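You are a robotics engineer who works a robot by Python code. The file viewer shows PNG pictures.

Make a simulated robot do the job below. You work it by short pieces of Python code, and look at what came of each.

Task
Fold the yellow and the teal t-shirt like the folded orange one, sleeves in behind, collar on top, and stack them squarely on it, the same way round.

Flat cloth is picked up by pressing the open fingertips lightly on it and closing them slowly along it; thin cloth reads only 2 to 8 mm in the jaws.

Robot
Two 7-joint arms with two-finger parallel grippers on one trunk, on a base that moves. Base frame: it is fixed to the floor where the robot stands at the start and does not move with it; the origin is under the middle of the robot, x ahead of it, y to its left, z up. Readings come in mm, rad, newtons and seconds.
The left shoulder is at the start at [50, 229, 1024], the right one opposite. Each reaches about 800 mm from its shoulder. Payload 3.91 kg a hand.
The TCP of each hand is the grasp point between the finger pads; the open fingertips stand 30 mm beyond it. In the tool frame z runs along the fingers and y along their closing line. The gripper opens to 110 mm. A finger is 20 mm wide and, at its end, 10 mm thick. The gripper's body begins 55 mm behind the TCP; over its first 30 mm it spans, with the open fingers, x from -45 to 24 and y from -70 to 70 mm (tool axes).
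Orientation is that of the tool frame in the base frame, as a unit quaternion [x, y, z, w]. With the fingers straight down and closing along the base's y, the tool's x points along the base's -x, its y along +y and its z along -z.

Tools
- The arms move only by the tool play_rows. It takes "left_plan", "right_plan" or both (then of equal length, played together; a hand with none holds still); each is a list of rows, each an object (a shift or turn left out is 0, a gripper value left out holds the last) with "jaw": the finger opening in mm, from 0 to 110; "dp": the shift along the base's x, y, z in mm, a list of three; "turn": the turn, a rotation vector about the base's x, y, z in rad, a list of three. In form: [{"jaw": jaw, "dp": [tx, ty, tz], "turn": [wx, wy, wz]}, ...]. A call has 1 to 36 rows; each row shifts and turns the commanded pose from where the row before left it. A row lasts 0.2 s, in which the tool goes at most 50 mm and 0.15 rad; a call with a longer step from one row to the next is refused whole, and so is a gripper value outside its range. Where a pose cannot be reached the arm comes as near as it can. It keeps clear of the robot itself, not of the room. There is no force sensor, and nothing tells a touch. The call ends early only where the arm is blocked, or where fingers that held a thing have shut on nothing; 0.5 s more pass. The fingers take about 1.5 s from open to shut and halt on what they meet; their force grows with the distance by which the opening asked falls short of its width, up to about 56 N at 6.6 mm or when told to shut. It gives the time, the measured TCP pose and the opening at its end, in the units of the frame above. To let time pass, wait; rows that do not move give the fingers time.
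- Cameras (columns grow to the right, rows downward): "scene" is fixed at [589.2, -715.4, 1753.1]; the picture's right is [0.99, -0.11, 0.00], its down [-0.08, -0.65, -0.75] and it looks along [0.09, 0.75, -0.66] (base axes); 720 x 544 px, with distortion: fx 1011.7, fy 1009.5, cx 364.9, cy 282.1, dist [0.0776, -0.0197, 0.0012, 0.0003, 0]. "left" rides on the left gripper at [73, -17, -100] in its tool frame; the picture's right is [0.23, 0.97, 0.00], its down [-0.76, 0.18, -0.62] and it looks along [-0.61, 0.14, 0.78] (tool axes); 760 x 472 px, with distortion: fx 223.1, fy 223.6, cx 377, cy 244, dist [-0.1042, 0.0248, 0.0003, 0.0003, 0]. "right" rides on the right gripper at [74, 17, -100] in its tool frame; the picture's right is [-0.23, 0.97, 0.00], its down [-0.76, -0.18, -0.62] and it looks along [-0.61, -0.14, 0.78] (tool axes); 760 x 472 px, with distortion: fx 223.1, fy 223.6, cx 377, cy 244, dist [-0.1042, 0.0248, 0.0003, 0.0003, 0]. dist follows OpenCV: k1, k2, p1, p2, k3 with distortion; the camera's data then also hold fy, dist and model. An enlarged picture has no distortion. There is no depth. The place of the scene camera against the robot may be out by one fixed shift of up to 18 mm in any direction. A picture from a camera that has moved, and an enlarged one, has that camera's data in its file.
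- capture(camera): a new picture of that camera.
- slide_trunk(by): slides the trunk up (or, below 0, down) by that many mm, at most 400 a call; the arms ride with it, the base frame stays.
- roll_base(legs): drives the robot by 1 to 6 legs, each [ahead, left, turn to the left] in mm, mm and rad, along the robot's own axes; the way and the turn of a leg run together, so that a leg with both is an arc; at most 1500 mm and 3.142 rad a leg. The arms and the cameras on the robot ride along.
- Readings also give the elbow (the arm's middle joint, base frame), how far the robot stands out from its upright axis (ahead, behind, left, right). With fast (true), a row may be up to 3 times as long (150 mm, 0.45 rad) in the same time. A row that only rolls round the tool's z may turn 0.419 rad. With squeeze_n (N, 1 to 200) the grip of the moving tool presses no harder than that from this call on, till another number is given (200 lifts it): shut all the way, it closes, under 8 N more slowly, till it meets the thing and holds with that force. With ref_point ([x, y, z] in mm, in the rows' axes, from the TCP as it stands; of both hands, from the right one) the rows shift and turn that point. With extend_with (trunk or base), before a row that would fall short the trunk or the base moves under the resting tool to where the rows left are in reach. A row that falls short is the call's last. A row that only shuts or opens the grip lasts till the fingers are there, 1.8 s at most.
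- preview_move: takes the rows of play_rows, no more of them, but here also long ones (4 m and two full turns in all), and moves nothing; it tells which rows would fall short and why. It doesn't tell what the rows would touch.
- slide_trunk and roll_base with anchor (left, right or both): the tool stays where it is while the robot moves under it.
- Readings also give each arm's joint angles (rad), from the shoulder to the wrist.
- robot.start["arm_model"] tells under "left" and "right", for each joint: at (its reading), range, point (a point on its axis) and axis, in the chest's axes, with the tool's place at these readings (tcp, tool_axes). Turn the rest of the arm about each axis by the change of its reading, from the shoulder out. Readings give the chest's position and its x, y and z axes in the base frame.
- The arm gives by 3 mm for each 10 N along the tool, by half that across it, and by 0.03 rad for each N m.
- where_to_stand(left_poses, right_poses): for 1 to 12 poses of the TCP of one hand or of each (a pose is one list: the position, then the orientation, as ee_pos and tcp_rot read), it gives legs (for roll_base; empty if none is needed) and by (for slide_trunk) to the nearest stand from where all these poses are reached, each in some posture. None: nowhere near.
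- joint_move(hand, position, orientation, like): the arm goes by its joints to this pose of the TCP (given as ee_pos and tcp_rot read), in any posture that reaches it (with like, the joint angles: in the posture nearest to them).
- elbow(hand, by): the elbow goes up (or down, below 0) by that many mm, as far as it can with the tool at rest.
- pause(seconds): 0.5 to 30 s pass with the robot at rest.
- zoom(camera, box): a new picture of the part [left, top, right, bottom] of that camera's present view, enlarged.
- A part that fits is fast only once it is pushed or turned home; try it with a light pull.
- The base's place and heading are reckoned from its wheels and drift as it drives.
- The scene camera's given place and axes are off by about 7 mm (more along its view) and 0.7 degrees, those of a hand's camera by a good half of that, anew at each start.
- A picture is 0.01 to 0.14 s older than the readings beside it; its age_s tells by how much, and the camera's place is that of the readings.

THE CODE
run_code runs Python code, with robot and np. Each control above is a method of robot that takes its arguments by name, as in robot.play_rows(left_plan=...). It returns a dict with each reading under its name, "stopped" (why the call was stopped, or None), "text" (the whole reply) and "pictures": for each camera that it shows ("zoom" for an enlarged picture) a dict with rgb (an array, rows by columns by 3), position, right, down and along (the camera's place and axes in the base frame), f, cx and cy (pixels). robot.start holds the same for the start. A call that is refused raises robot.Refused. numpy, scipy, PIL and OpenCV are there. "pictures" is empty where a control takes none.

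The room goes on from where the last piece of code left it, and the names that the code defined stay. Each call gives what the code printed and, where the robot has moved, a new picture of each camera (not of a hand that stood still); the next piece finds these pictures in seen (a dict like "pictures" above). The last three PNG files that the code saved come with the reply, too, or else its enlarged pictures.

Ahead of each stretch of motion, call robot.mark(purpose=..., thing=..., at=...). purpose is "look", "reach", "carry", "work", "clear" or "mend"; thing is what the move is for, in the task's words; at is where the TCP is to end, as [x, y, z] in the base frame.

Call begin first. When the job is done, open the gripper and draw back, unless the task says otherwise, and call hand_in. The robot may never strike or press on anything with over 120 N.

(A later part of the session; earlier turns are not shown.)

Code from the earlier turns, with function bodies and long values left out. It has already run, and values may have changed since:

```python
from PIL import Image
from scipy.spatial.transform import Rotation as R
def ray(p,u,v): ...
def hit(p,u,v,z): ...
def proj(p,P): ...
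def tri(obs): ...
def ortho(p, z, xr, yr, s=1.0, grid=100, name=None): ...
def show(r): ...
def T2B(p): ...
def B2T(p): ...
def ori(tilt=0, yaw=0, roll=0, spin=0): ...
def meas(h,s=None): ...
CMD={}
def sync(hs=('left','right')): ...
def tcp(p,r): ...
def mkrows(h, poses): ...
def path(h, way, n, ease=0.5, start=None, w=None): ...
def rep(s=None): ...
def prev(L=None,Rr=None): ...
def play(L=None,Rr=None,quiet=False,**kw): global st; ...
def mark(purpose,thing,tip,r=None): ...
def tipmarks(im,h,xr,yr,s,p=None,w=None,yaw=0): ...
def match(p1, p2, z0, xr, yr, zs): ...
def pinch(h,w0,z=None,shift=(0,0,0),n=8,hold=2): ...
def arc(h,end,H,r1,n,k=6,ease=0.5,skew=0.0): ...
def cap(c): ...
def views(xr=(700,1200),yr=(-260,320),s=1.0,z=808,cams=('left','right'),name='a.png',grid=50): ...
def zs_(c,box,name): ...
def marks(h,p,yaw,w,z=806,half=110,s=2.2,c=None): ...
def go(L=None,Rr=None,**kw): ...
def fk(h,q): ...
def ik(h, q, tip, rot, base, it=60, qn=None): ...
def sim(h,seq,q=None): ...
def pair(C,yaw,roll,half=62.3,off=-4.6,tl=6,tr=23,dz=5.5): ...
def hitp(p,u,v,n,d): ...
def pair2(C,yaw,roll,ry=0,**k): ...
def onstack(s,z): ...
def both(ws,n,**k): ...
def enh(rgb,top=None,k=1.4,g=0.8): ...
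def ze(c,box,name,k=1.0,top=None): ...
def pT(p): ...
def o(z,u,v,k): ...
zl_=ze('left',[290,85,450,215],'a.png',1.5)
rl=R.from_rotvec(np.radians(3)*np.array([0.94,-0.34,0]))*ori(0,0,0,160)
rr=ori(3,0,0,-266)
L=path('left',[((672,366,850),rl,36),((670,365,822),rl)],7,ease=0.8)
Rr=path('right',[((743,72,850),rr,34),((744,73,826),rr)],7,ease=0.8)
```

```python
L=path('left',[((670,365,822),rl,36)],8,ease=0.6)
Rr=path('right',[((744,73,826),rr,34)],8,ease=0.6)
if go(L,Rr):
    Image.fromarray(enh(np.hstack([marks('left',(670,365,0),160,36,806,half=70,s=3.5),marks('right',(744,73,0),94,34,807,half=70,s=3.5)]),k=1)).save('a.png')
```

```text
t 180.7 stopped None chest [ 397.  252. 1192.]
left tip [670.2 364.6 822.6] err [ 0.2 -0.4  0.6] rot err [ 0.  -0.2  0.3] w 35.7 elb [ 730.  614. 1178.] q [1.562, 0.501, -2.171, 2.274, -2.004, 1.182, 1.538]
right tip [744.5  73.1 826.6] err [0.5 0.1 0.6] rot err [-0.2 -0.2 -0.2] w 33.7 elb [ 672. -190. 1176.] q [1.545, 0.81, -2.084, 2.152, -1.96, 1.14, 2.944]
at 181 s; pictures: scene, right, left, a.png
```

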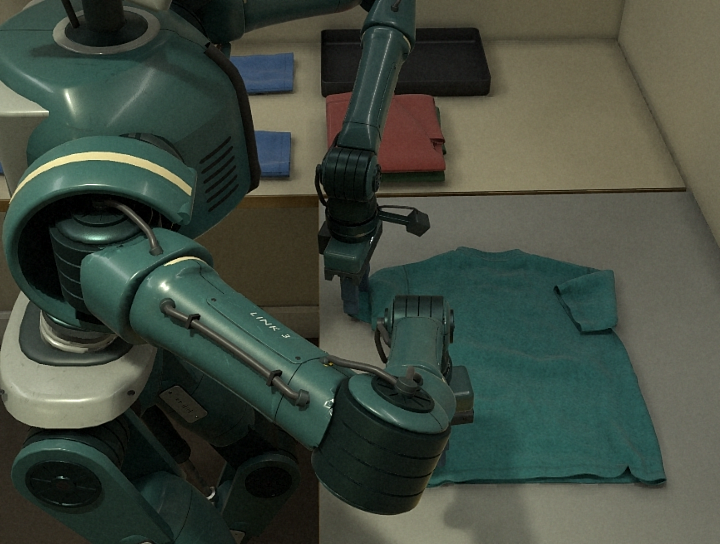

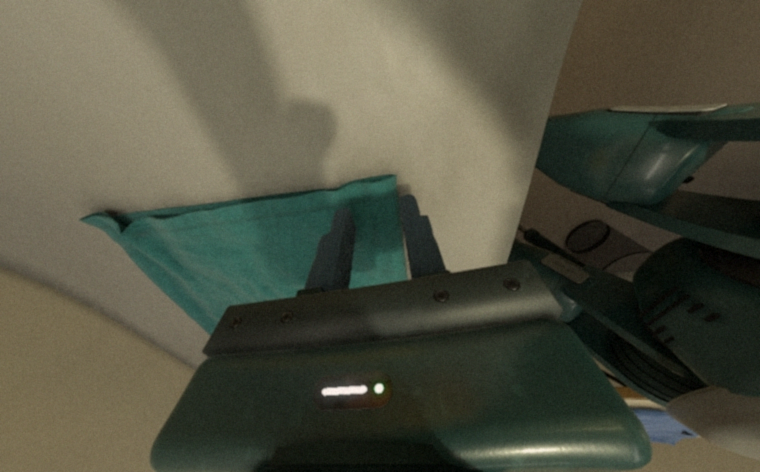

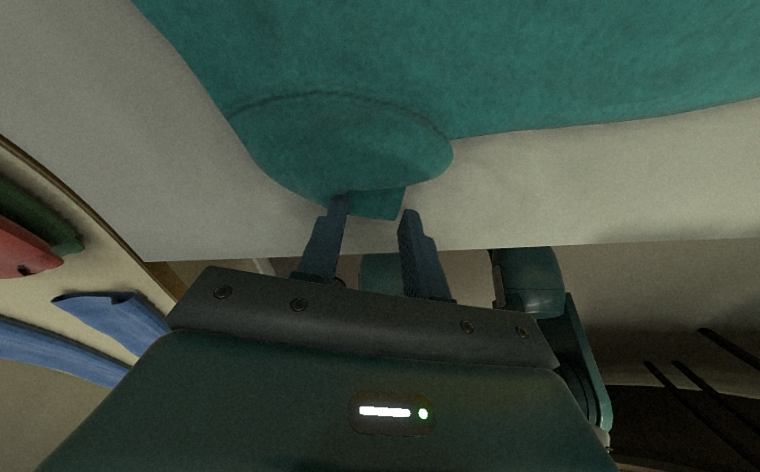

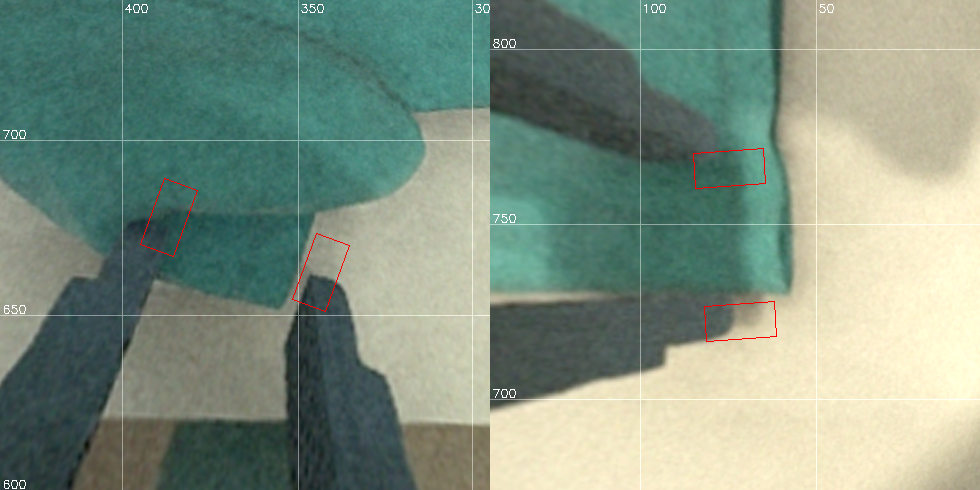

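```python
def touch(Lp,Rp,n=3,want=2.0):
    L=path('left',[Lp],n,ease=1) if Lp else None;Rr=path('right',[Rp],n,ease=1) if Rp else None
    if not go(L,Rr,quiet=True): return None
    e={h:meas(h)[0][2]-CMD[h][0][2] for h,x in(('left',Lp),('right',Rp)) if x};print('give',{k:round(v,1) for k,v in e.items()})
    return e
e=touch(((666,364,800.5),rl),((744,71,804.5),rr))
if e and min(e.values())>1.0:
    zl=CMD['left'][0][2]+e['left']-2;zr=CMD['right'][0][2]+e['right']-2
    mark('work','teal t-shirt',(671,378,801),rl)
    go(pinch('left',36,zl,(5,14,0),n=6),pinch('right',34,zr,(15,1,0),n=6))
    ze('left',[290,120,470,250],'b.png');ze('right',[290,140,470,260],'c.png')
```

```text
give {'left': np.float64(2.1), 'right': np.float64(-0.1)}
at 182 s; pictures: scene, right, left
```

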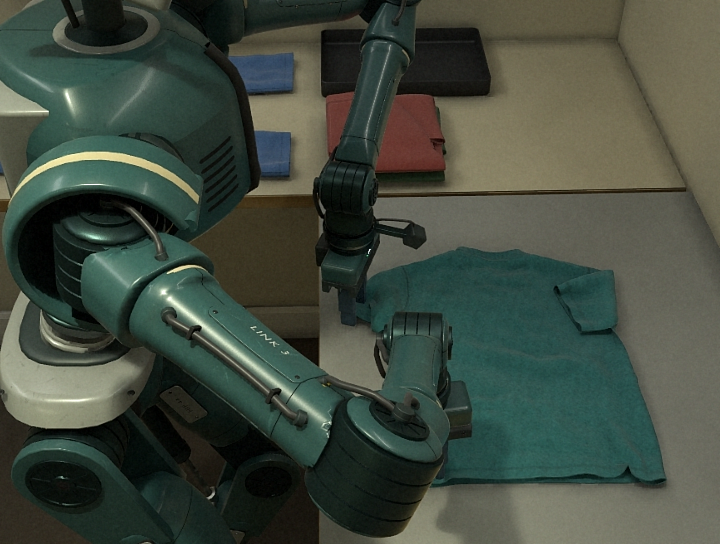

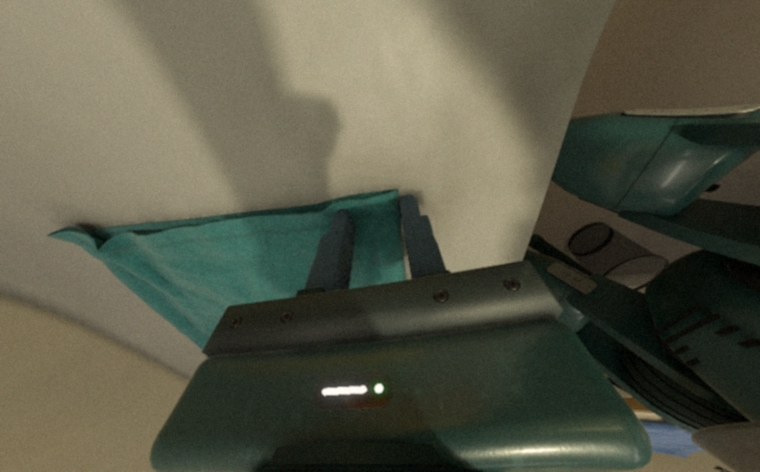

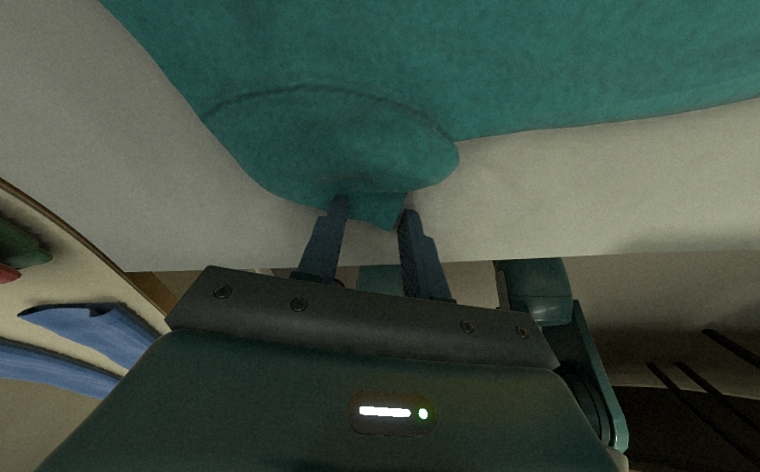

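```python
e=touch(None,((744,71,801.3),rr),n=1)
if e and e['right']>0.8:
    zr=CMD['right'][0][2]+e['right']-2
    mark('work','teal t-shirt',(671,378,801),rl)
    go(pinch('left',36,800.5,(5,14,0),n=6),pinch('right',34,zr,(15,1,0),n=6))
    ze('left',[290,120,470,250],'b.png');ze('right',[290,140,470,260],'c.png')
```

```text
give {'right': np.float64(1.8)}
t 183.9 stopped None chest [ 397.  252. 1192.]
left tip [670.8 377.4 802.6] err [-0.2 -0.6  2.1] rot err [-0.1 -0.3  0.2] w 2.5 elb [ 723.  624. 1167.] q [1.524, 0.534, -2.215, 2.251, -2.072, 1.148, 1.513]
right tip [758.3  72.4 803.6] err [-0.7  0.4  2.6] rot err [-0.1 -0.3 -0.1] w 4.9 elb [ 671. -189. 1152.] q [1.431, 0.803, -2.012, 2.061, -1.998, 1.141, 2.885]
at 184 s; pictures: scene, right, left, b.png, c.png
```

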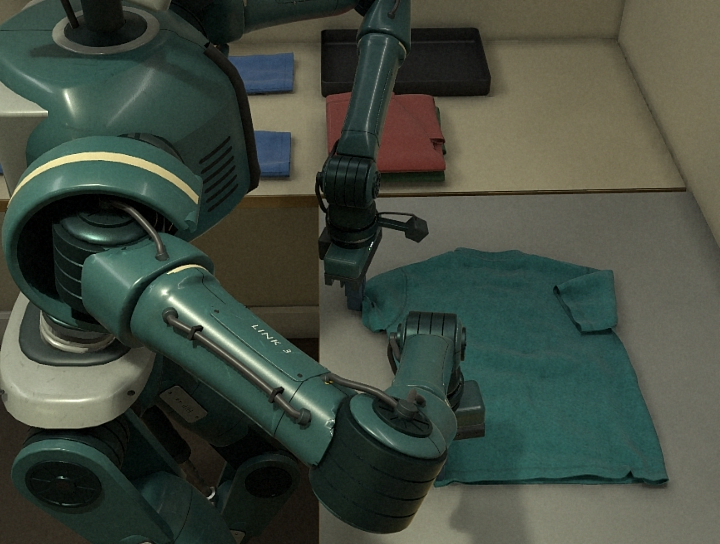

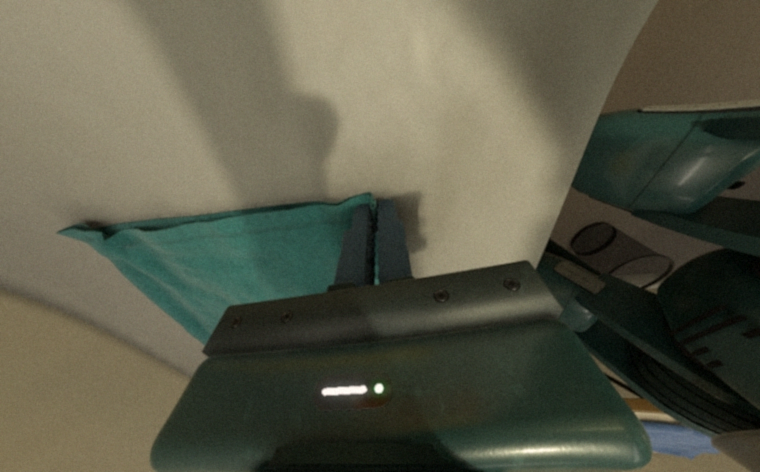

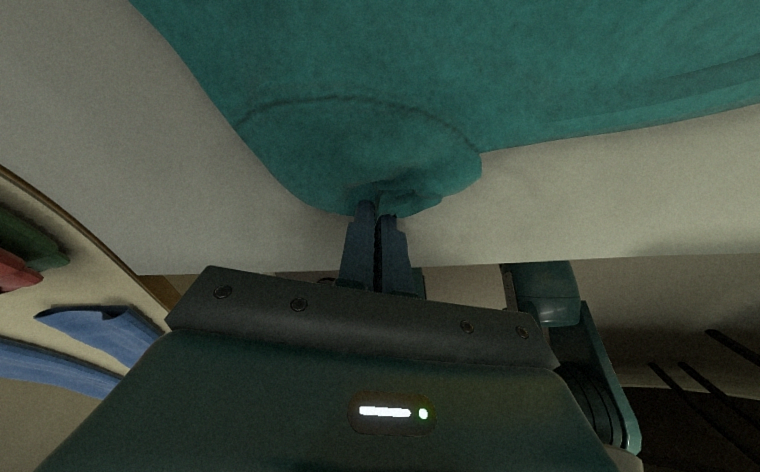

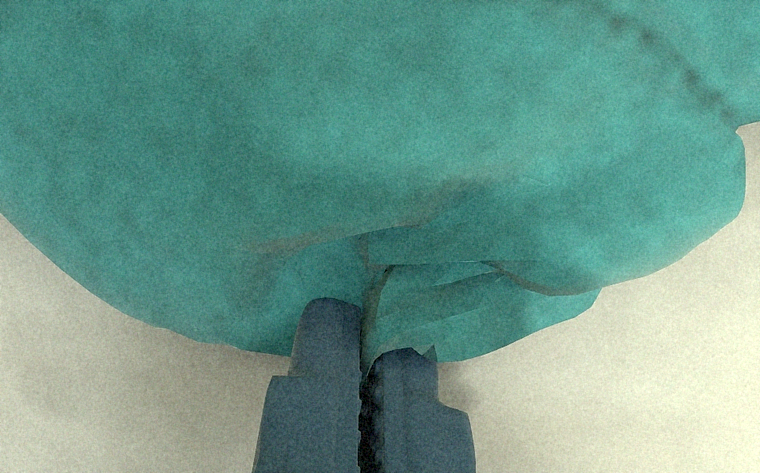

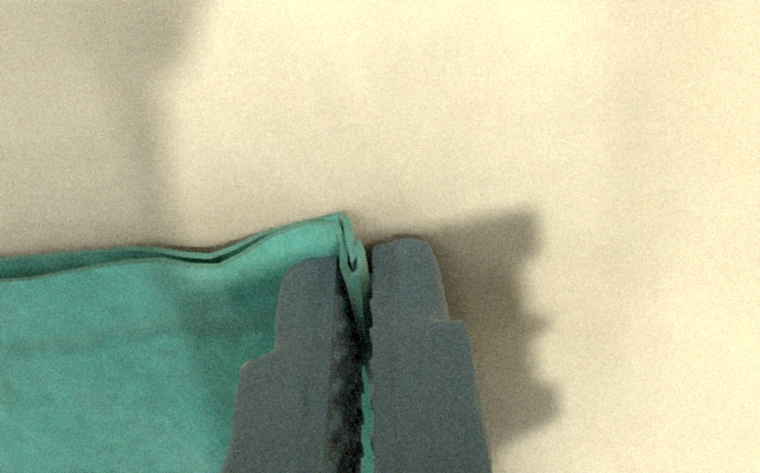

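```python
L=path('left',[((660,390,822),ori(4,0,0,142)),((656,398,838),ori(6,0,0,118))],7,ease=0.5)
Rr=path('right',[((762,72,814),ori(3,0,0,-266))],7,ease=0.5)
mark('work','teal t-shirt',(656,398,838),ori(6,0,0,118))
if go(L,Rr):
    ze('left',[240,60,520,260],'b.png');ze('scene',[320,240,450,350],'c.png')
```

```text
t 185.6 stopped None chest [ 397.  252. 1191.]
left tip [655.9 398.3 838.6] err [-0.1  0.3  0.6] rot err [-0.2 -0.   0.2] w 2.4 elb [ 698.  664. 1180.] q [1.576, 0.689, -2.213, 2.459, -2.199, 1.213, 0.84]
right tip [761.4  72.4 814.4] err [-0.6  0.4  0.4] rot err [-0.1 -0.1 -0.2] w 4.8 elb [ 670. -190. 1157.] q [1.456, 0.812, -1.998, 2.073, -1.965, 1.161, 2.871]
at 186 s; pictures: scene, right, left, b.png, c.png
```

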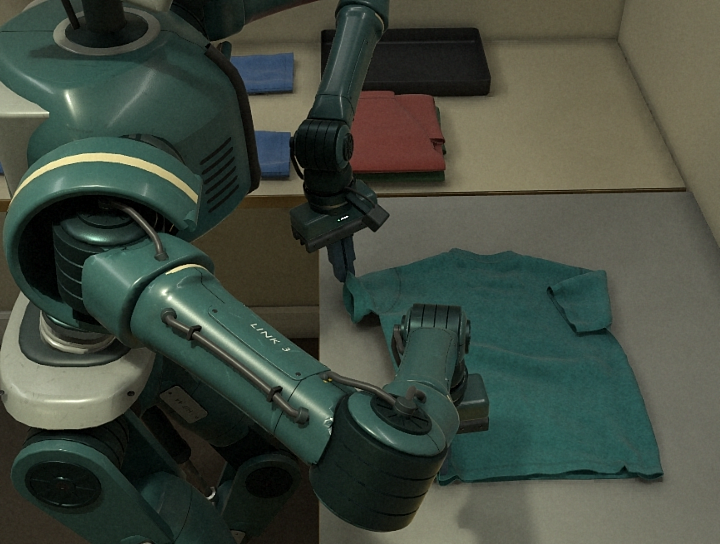

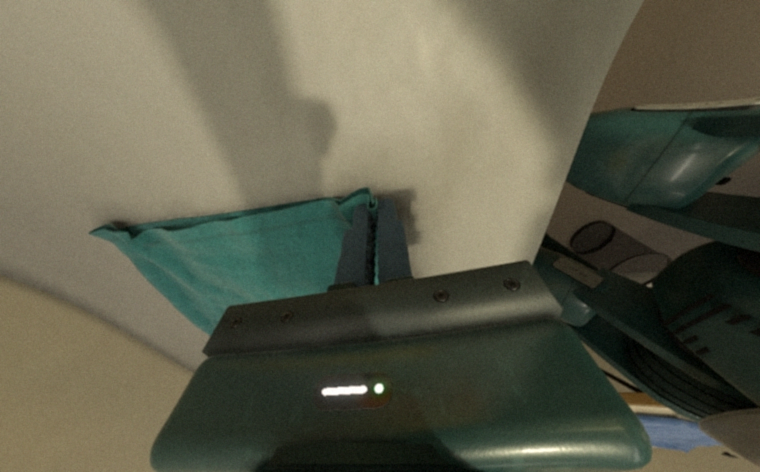

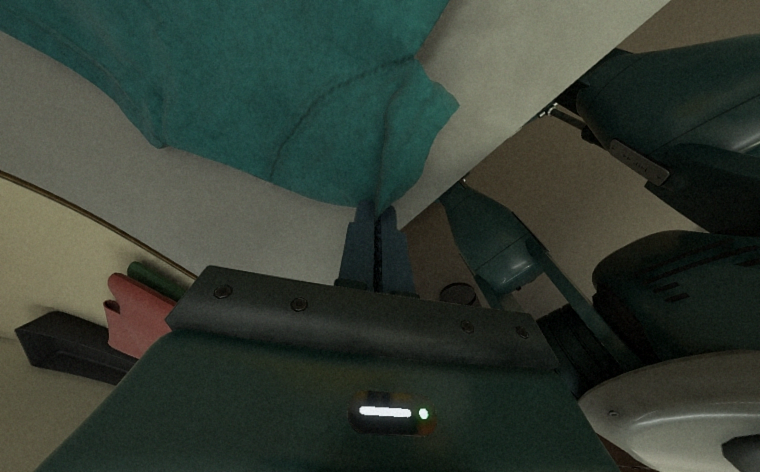

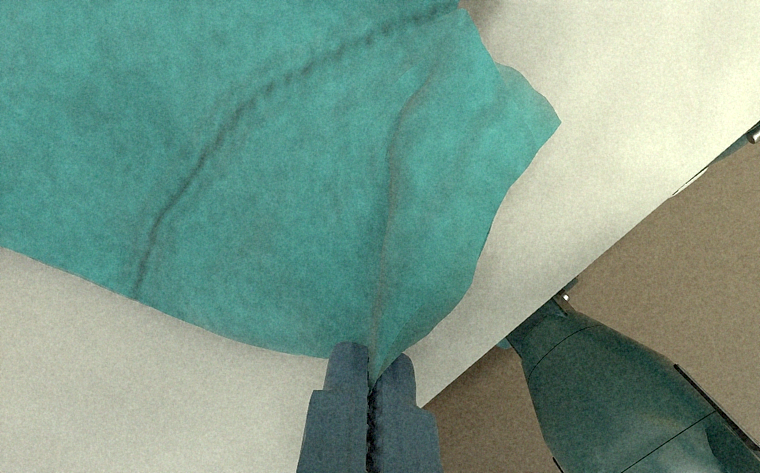

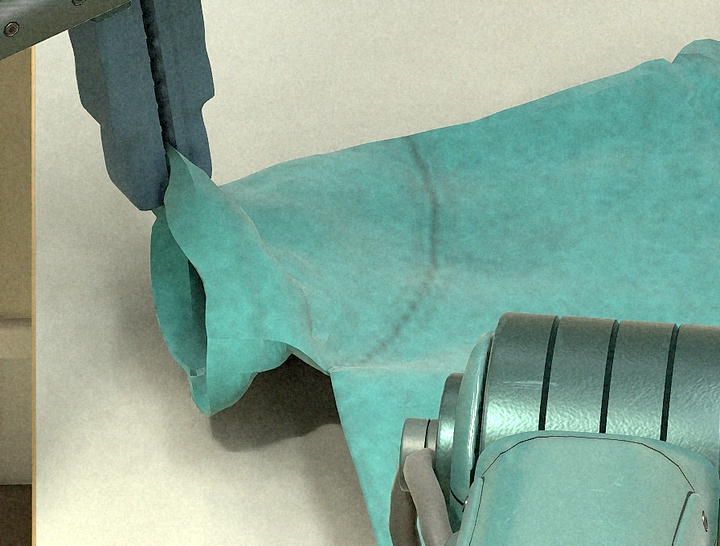

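```python
L=path('left',[((700,398,852),ori(2,0,0,105)),((775,396,856),ori(-8,0,0,88)),((835,394,843),ori(-18,0,0,76)),((868,394,824),ori(-25,0,0,70))],14,ease=0.5,w=[.22,.52,.8,1])
Rr=path('right',[((772,72,824),ori(-2,0,0,-267)),((790,72,828),ori(-12,0,0,-268)),((803,72,824),ori(-22,0,0,-269)),((811,72,818),ori(-30,0,0,-270))],14,ease=0.5,w=[.22,.52,.8,1])
mark('work','teal t-shirt',(868,394,824),ori(-25,0,0,70))
if go(L,Rr):
    views(xr=(700,1100),yr=(20,540),s=1.0,z=808,cams=('scene','left','right'))
```

```text
t 189.1 stopped None chest [ 397.  253. 1192.]
left tip [868.2 394.5 823.9] err [ 0.2  0.5 -0.1] rot err [0.1 0.1 0.1] w 2.4 elb [ 745.  561. 1150.] q [1.459, 0.323, -1.988, 1.056, -1.148, 1.466, -1.269]
right tip [810.7  72.7 818.2] err [-0.3  0.7  0.2] rot err [0.2 0.  0.1] w 4.6 elb [ 719. -113. 1132.] q [1.379, 0.511, -1.869, 1.293, -1.258, 1.529, 2.295]
at 189 s; pictures: scene, right, left, a.png
```

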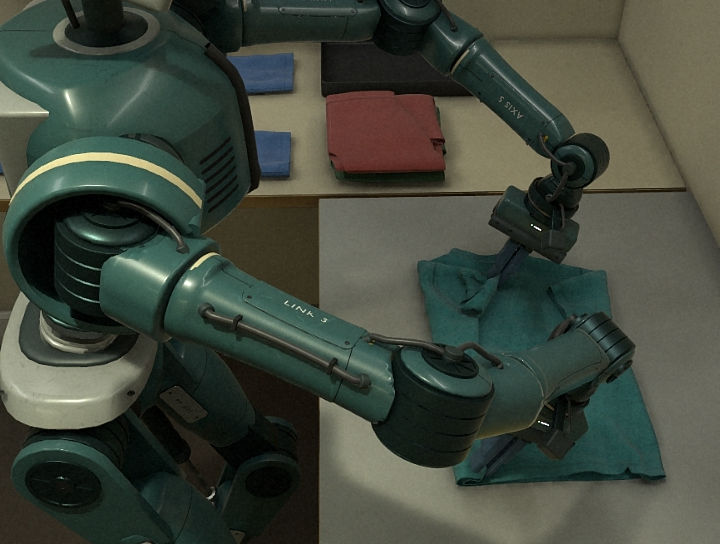

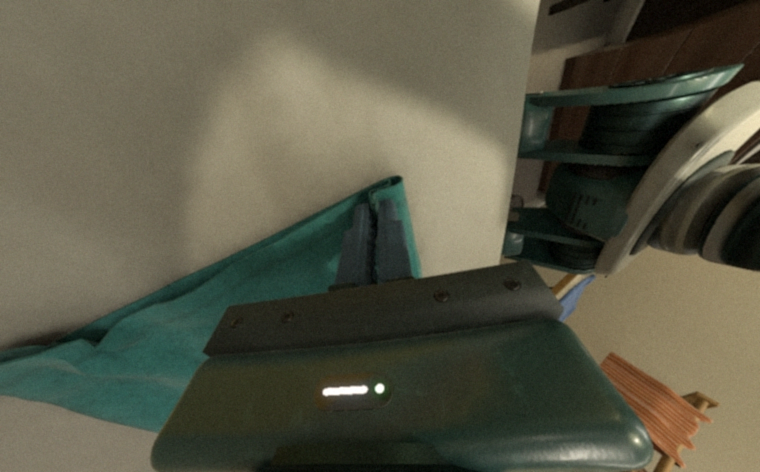

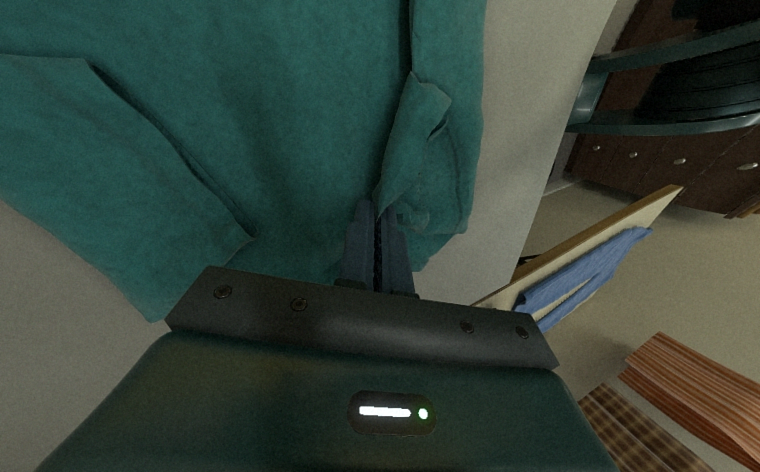

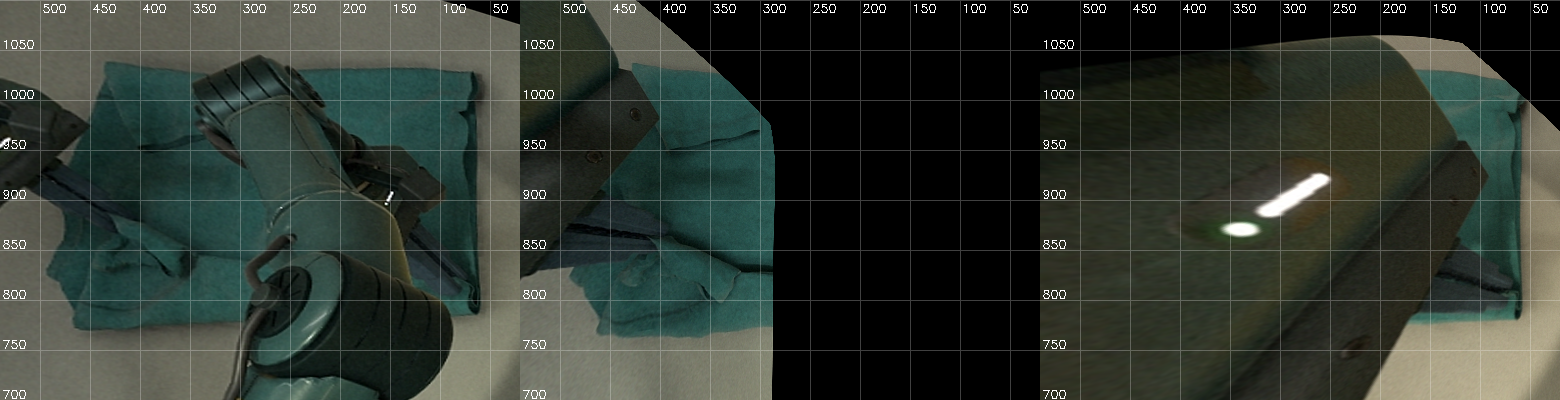

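```python
L=path('left',[((894,394,822),ori(-22,0,0,68))],3,ease=0.5)
Rr=path('right',[((817,72,816),ori(-32,0,0,-270))],3,ease=0.5)
if go(L,Rr):
    views(xr=(700,1100),yr=(20,540),s=1.5,z=808,cams=('scene',))
    ze('scene',[400,230,560,350],'b.png',1.2)
```

```text
t 193.5 stopped None chest [ 397.  252. 1192.]
left tip [894.  393.7 822.1] err [ 0.  -0.3  0.1] rot err [-0.   0.  -0.1] w 2.4 elb [ 749.  548. 1147.] q [1.449, 0.281, -1.976, 0.955, -1.171, 1.457, -1.353]
right tip [816.4  71.7 816.1] err [-0.6 -0.3  0.1] rot err [-0.2 -0.2  0. ] w 4.6 elb [ 723. -103. 1128.] q [1.368, 0.476, -1.869, 1.215, -1.237, 1.564, 2.258]
at 194 s; pictures: scene, right, left, a.png, b.png
```

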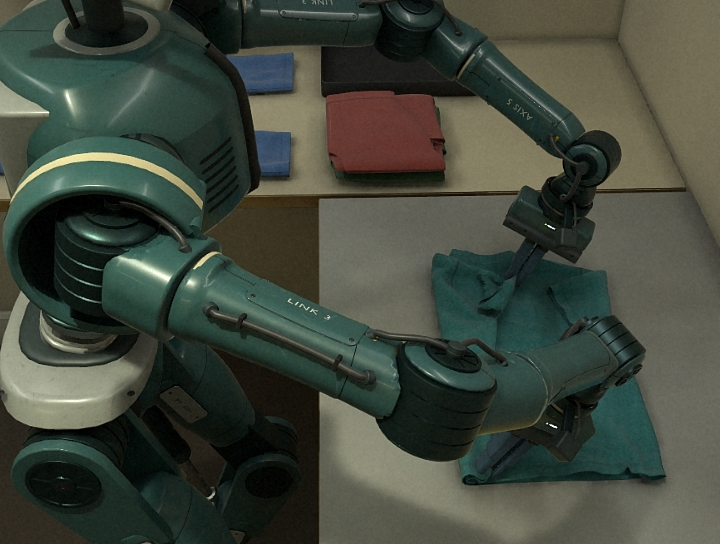

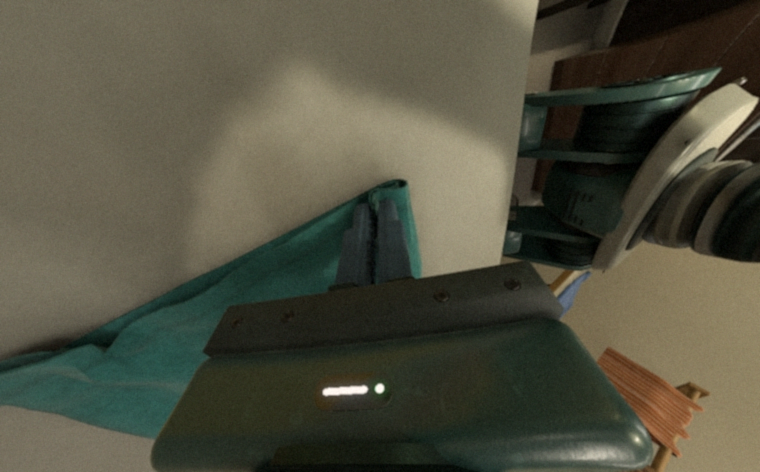

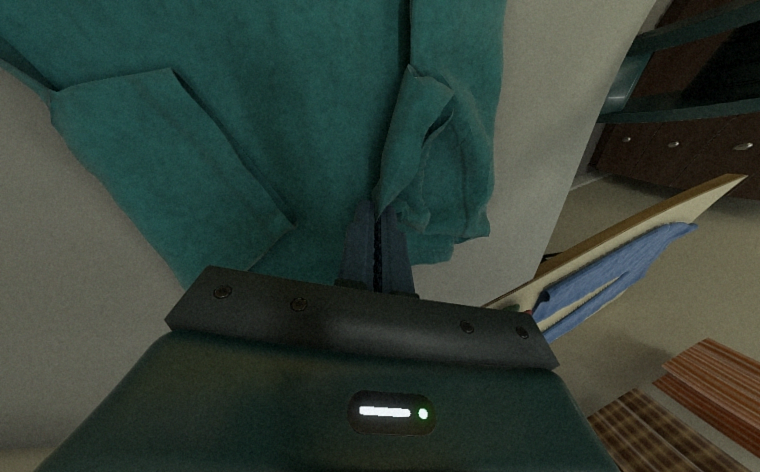

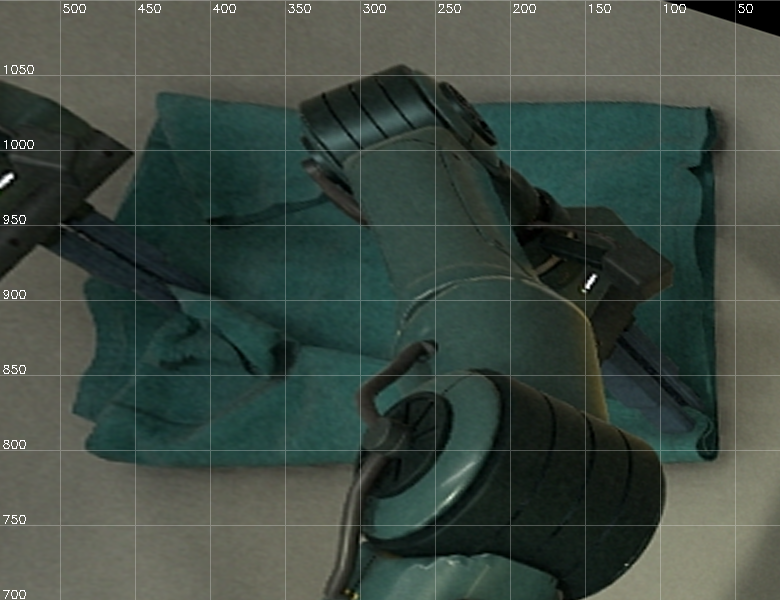

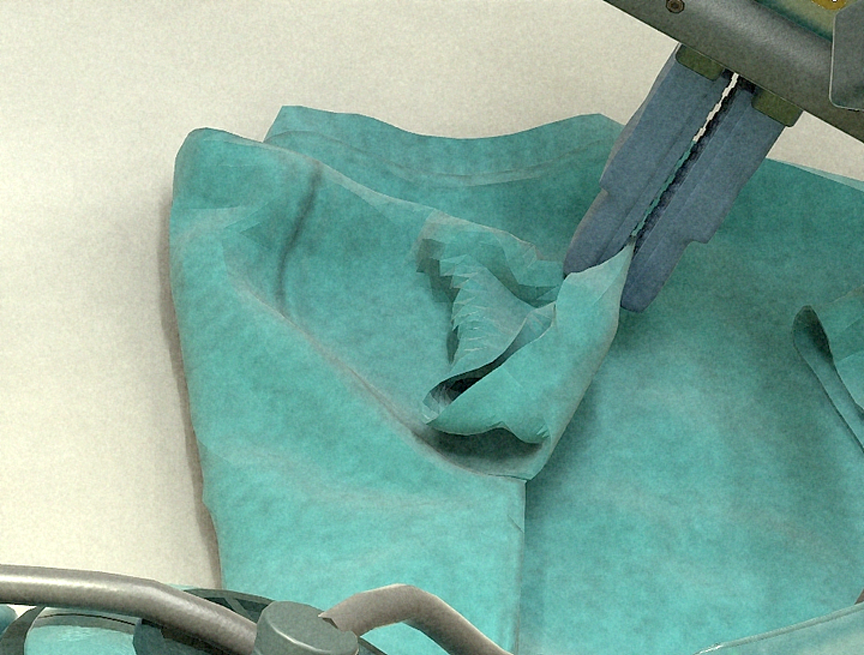

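```python
pl0,rl0=CMD['left'];pr0,rr0=CMD['right']
L=[(pl0,rl0,12),(pl0,rl0,None)];Rr=[(pr0,rr0,15),(pr0+[0,0,1],rr0,None)]
L+=path('left',[((920,388,820),ori(-14,0,0,70)),((945,384,826),ori(-5,0,0,75)),((945,385,880),ori(2,0,0,85),36)],10,ease=0.4,w=[.3,.6,1])
Rr+=path('right',[((838,72,817),ori(-24,0,0,-270)),((858,72,824),ori(-14,0,0,-270)),((880,60,885),ori(-2,0,0,-270),36)],10,ease=0.4,start=Rr[-1][:2],w=[.3,.6,1])
mark('clear','teal t-shirt',(945,385,880),ori(2,0,0,85))
if go(L,Rr):
    views(xr=(740,1100),yr=(20,540),s=1.0,z=808,cams=('scene','left','right'))
    ze('scene',[410,230,630,350],'b.png',1.4)
```

```text
t 201.6 stopped None chest [ 398.  252. 1192.]
left tip [945.7 385.3 880.7] err [0.7 0.3 0.7] rot err [-0.   0.2 -0. ] w 36.4 elb [ 742.  583. 1213.] q [1.676, 0.394, -2.054, 1.312, -1.377, 1.152, -0.792]
right tip [880.4  60.3 885.6] err [0.4 0.3 0.6] rot err [-0.1 -0.1  0. ] w 35.6 elb [ 699. -157. 1193.] q [1.599, 0.675, -1.883, 1.613, -1.534, 1.297, 2.489]
at 202 s; pictures: scene, right, left, a.png, b.png
```

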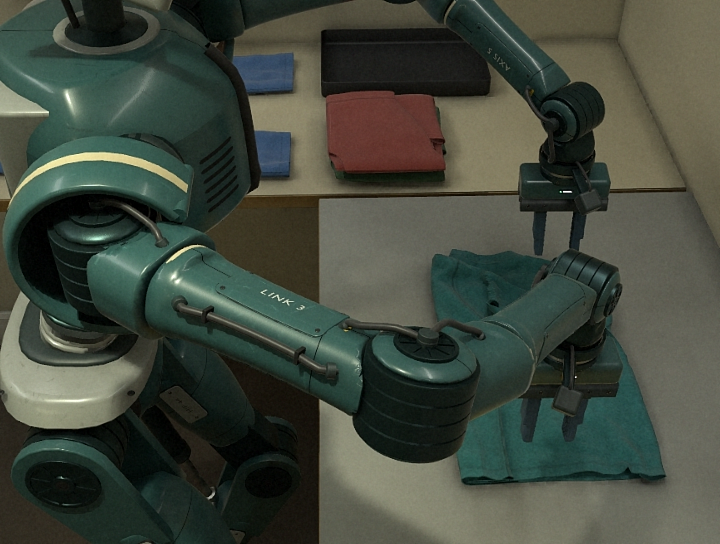

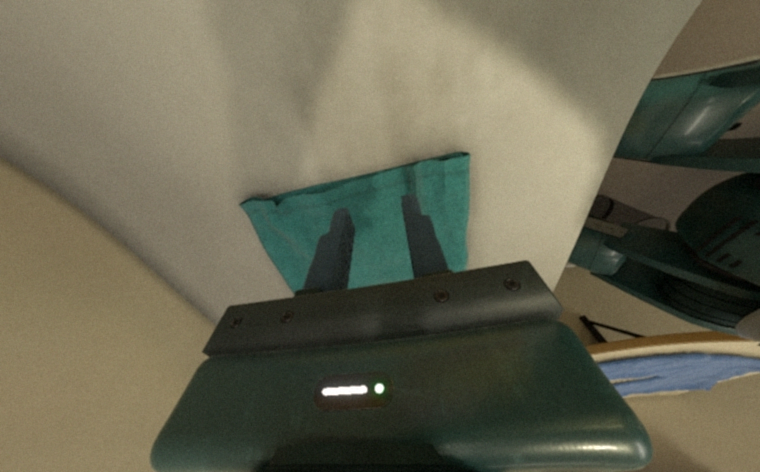

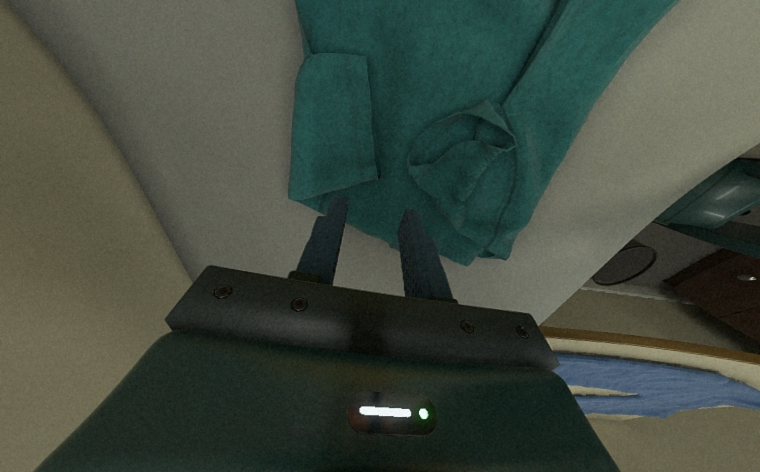

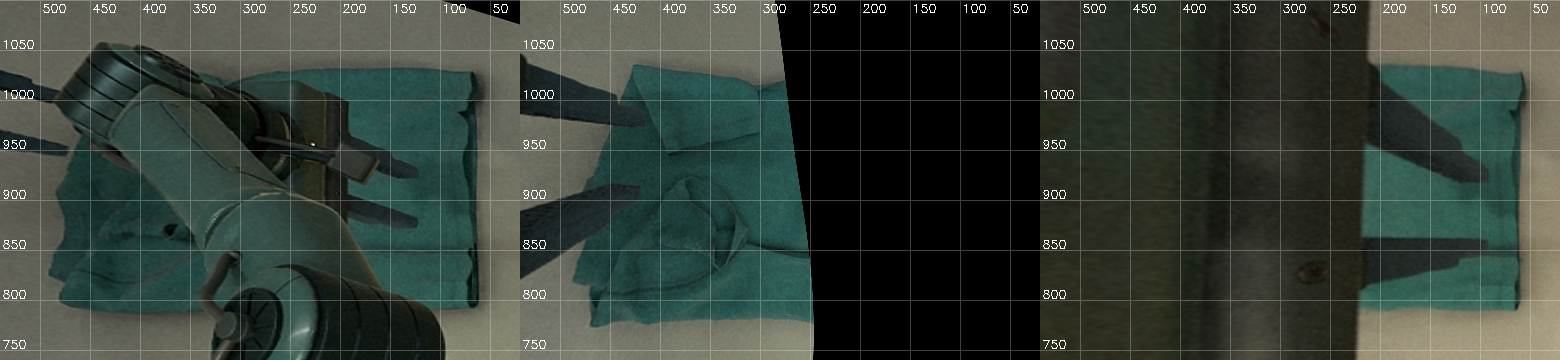

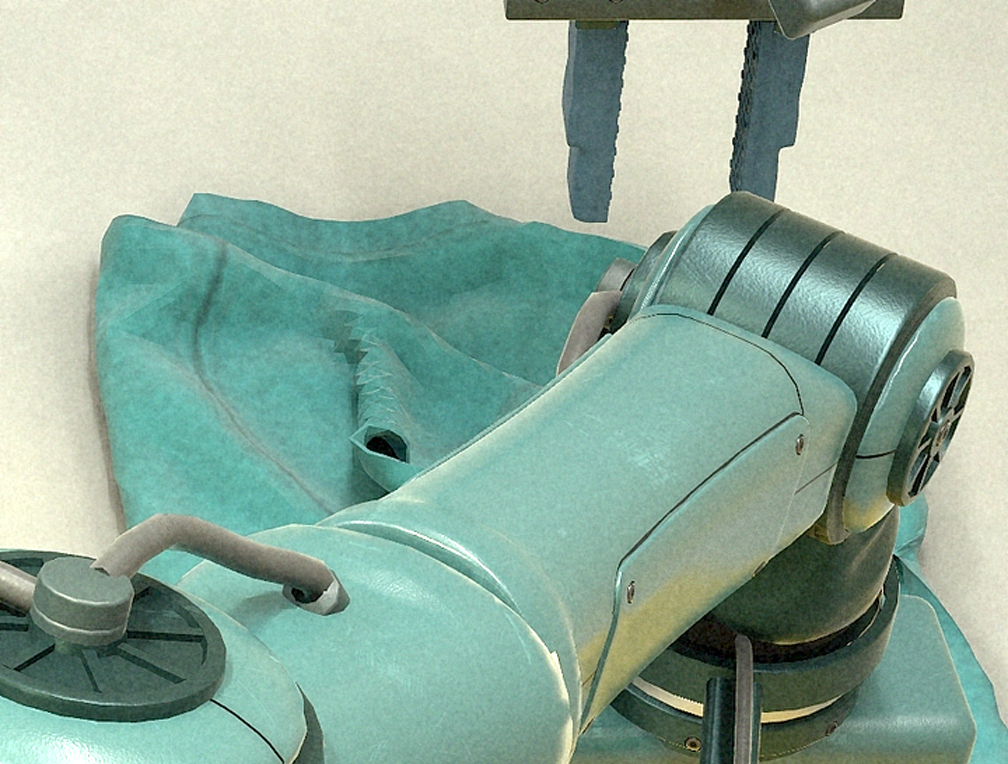

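```python
zl_=ze('left',[270,30,560,280],'a.png',1.5)
print(tri([(pT(cap('left')),514,148),(pT(cap('scene')),487,300)]))
Image.fromarray(enh(ortho(zl_,810,(760,1060),(260,500),3,grid=50),k=1)).save('b.png')
```

```text
(array([853.77109576, 337.36079968, 844.70235851]), [0.7225495141120114, 0.7225495141119377])
at 202 s; pictures: a.png, b.png
```

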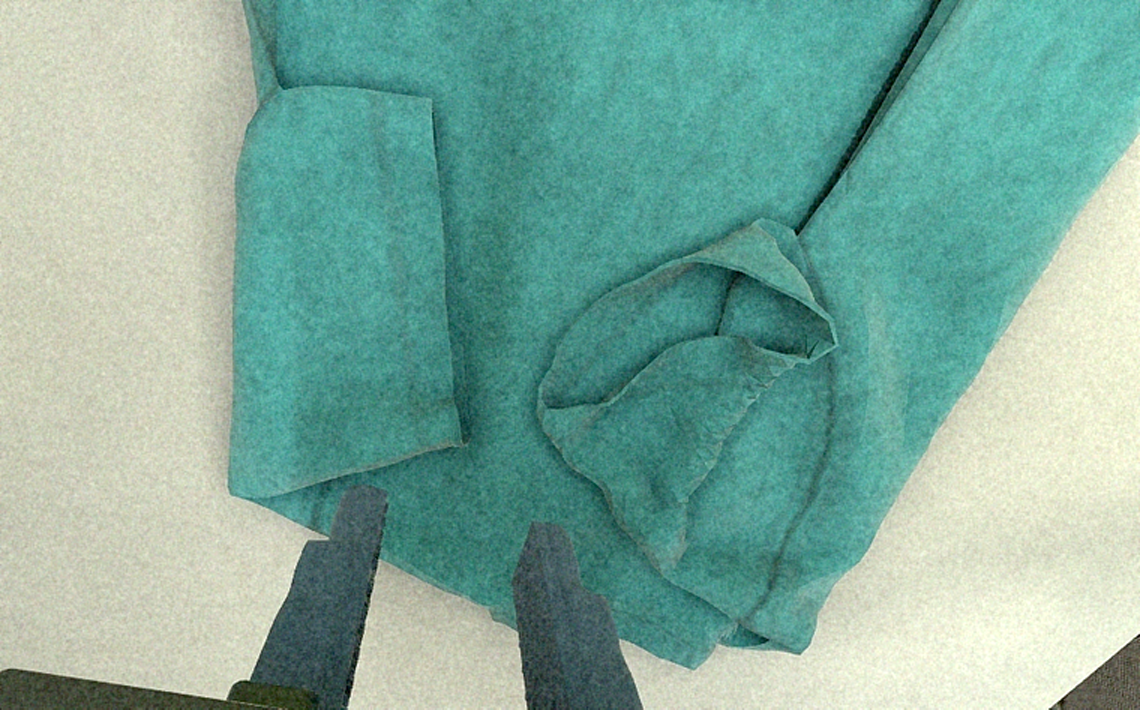

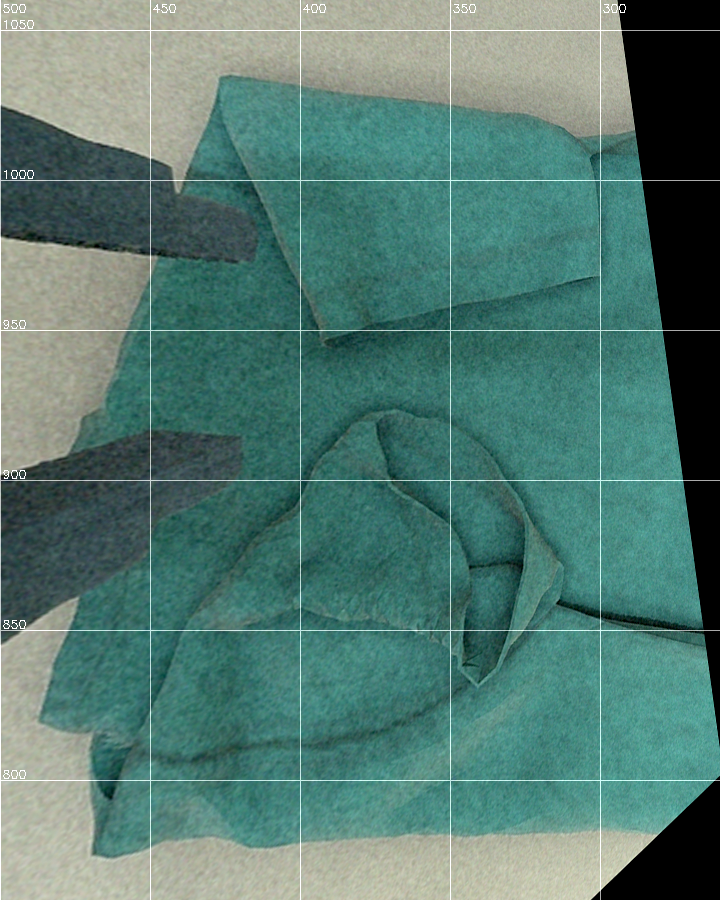

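```python
mark('work','teal t-shirt',(915,322,816),ori(-10,0,0,70))
st=robot.roll_base(legs=[[60,0,0]],anchor='left');sync();rep()
L=path('left',[((860,385,885),ori(-5,0,0,78),20),((812,358,852),ori(-14,0,0,70)),((820,350,826),ori(-20,0,0,68))],8,ease=0.6)
L+=path('left',[((860,336,820),ori(-20,0,0,68)),((905,322,815),ori(-14,0,0,70)),((935,318,822),ori(-8,0,0,74)),((975,360,865),ori(-5,0,0,84),36),((1018,408,845),ori(-6,0,0,88))],16,ease=0.4,start=L[-1][:2],w=[.2,.42,.58,.8,1])
Rr=path('right',[((1014,72,840),ori(-3,0,0,-270),34)],24,ease=1)
if go(L,Rr):
    Image.fromarray(enh(np.hstack([marks('left',(1018,408,0),88,36,808,half=110,s=2.5),marks('right',(1014,72,0),90,34,805,half=110,s=2.5)]),k=1)).save('a.png')
    ze('scene',[410,230,630,350],'b.png',1.4)
```

```text
t 203.5 stopped None chest [ 455.  252. 1192.]
left tip [944.2 385.  880.6] err [0. 0. 0.] rot err [0. 0. 0.] w 36.4 elb [ 787.  612. 1227.] q [1.733, 0.497, -2.093, 1.618, -1.468, 1.108, -0.588]
right tip [937.6  59.5 885.6] err [0. 0. 0.] rot err [0. 0. 0.] w 35.6 elb [ 756. -158. 1192.] q [1.599, 0.675, -1.883, 1.611, -1.534, 1.297, 2.489]
t 208.6 stopped None chest [ 456.  252. 1190.]
left tip [1018.   408.4  845.3] err [0.  0.4 0.3] rot err [-0.2  0.2 -0. ] w 36.4 elb [ 807.  560. 1176.] q [1.553, 0.323, -2.032, 1.004, -1.251, 1.258, -0.988]
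right tip [1014.1   72.1  839.3] err [ 0.1  0.1 -0.7] rot err [0.1 0.2 0. ] w 35.6 elb [ 791.  -90. 1154.] q [1.466, 0.426, -1.847, 1.101, -1.473, 1.286, 2.231]
at 209 s; pictures: scene, right, left, a.png, b.png
```

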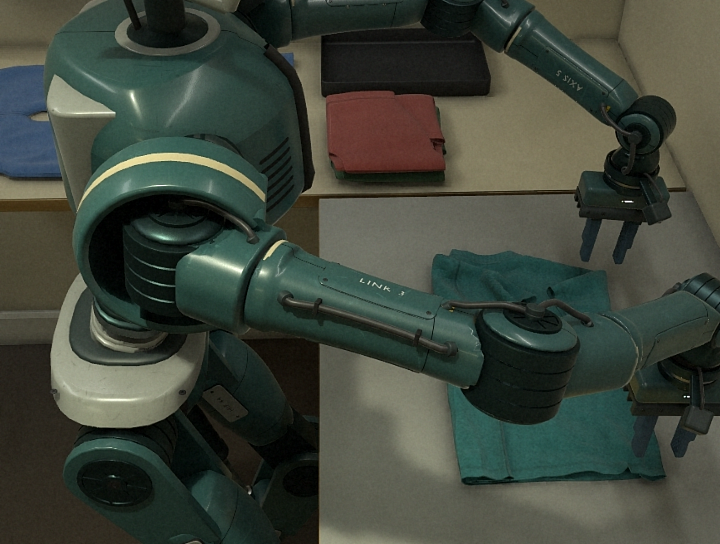

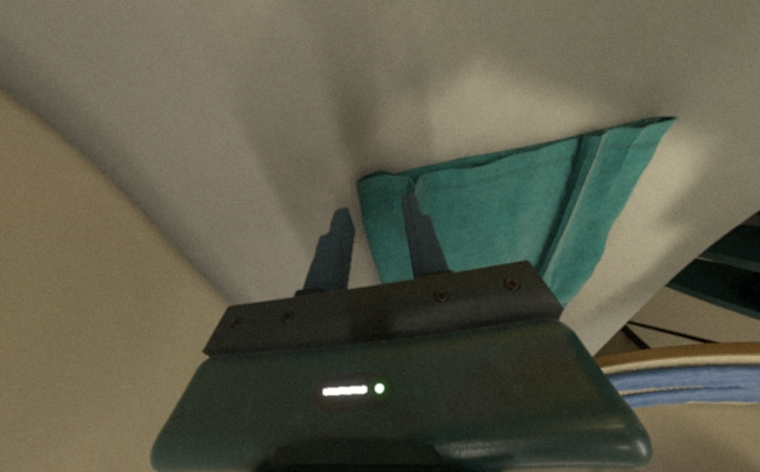

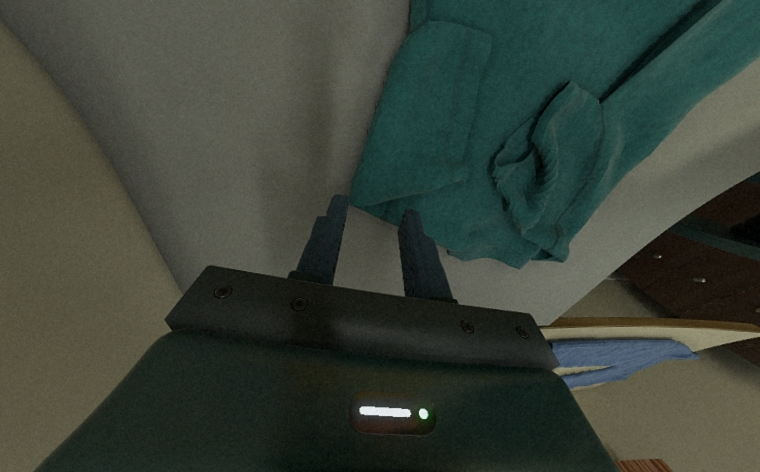

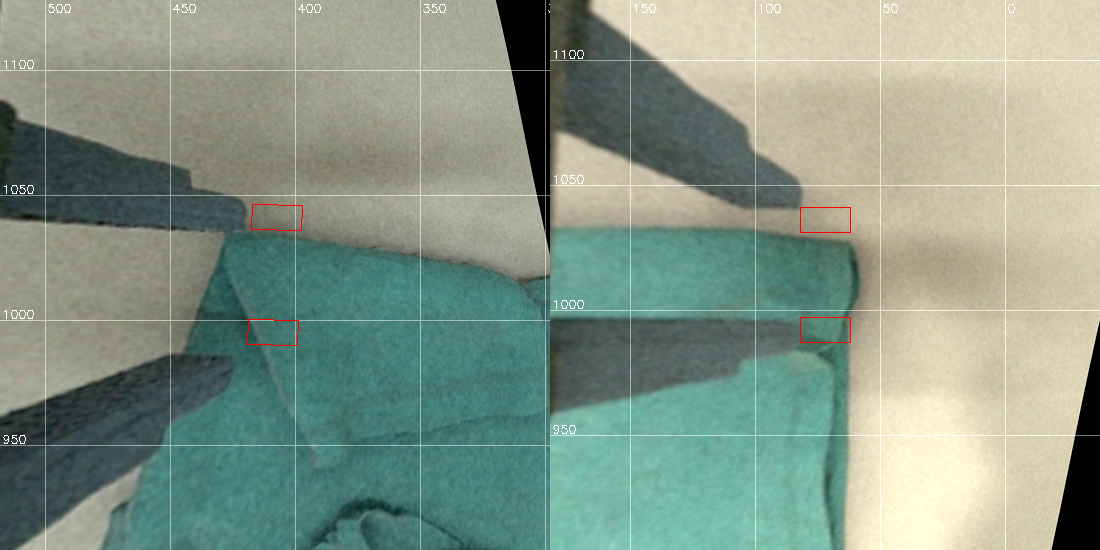

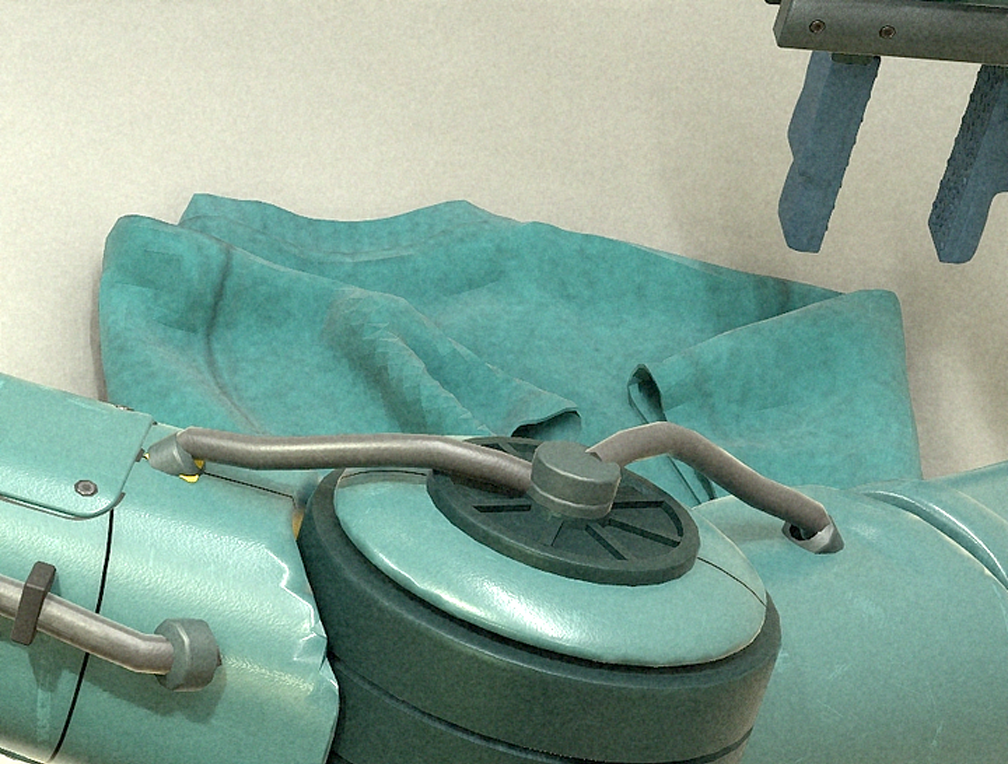

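```python
e=touch(((1019,405,801.5),ori(-6,0,0,86)),((1014,76,802),ori(-3,0,0,-270)),n=4)
if e and min(e.values())>0.8:
    zl=CMD['left'][0][2]+e['left']-2;zr=CMD['right'][0][2]+e['right']-2
    mark('work','teal t-shirt',(1004,405,802),ori(-6,0,0,86))
    go(pinch('left',36,zl,(-15,1,0),n=6),pinch('right',36,zr,(-16,0,0),n=6))
    ze('left',[270,100,490,250],'b.png');ze('right',[290,140,470,260],'c.png')
    views(xr=(740,1100),yr=(20,540),s=1.3,z=808,cams=('scene',))
```

```text
give {'left': np.float64(-0.1), 'right': np.float64(3.8)}
at 210 s; pictures: scene, right, left
```

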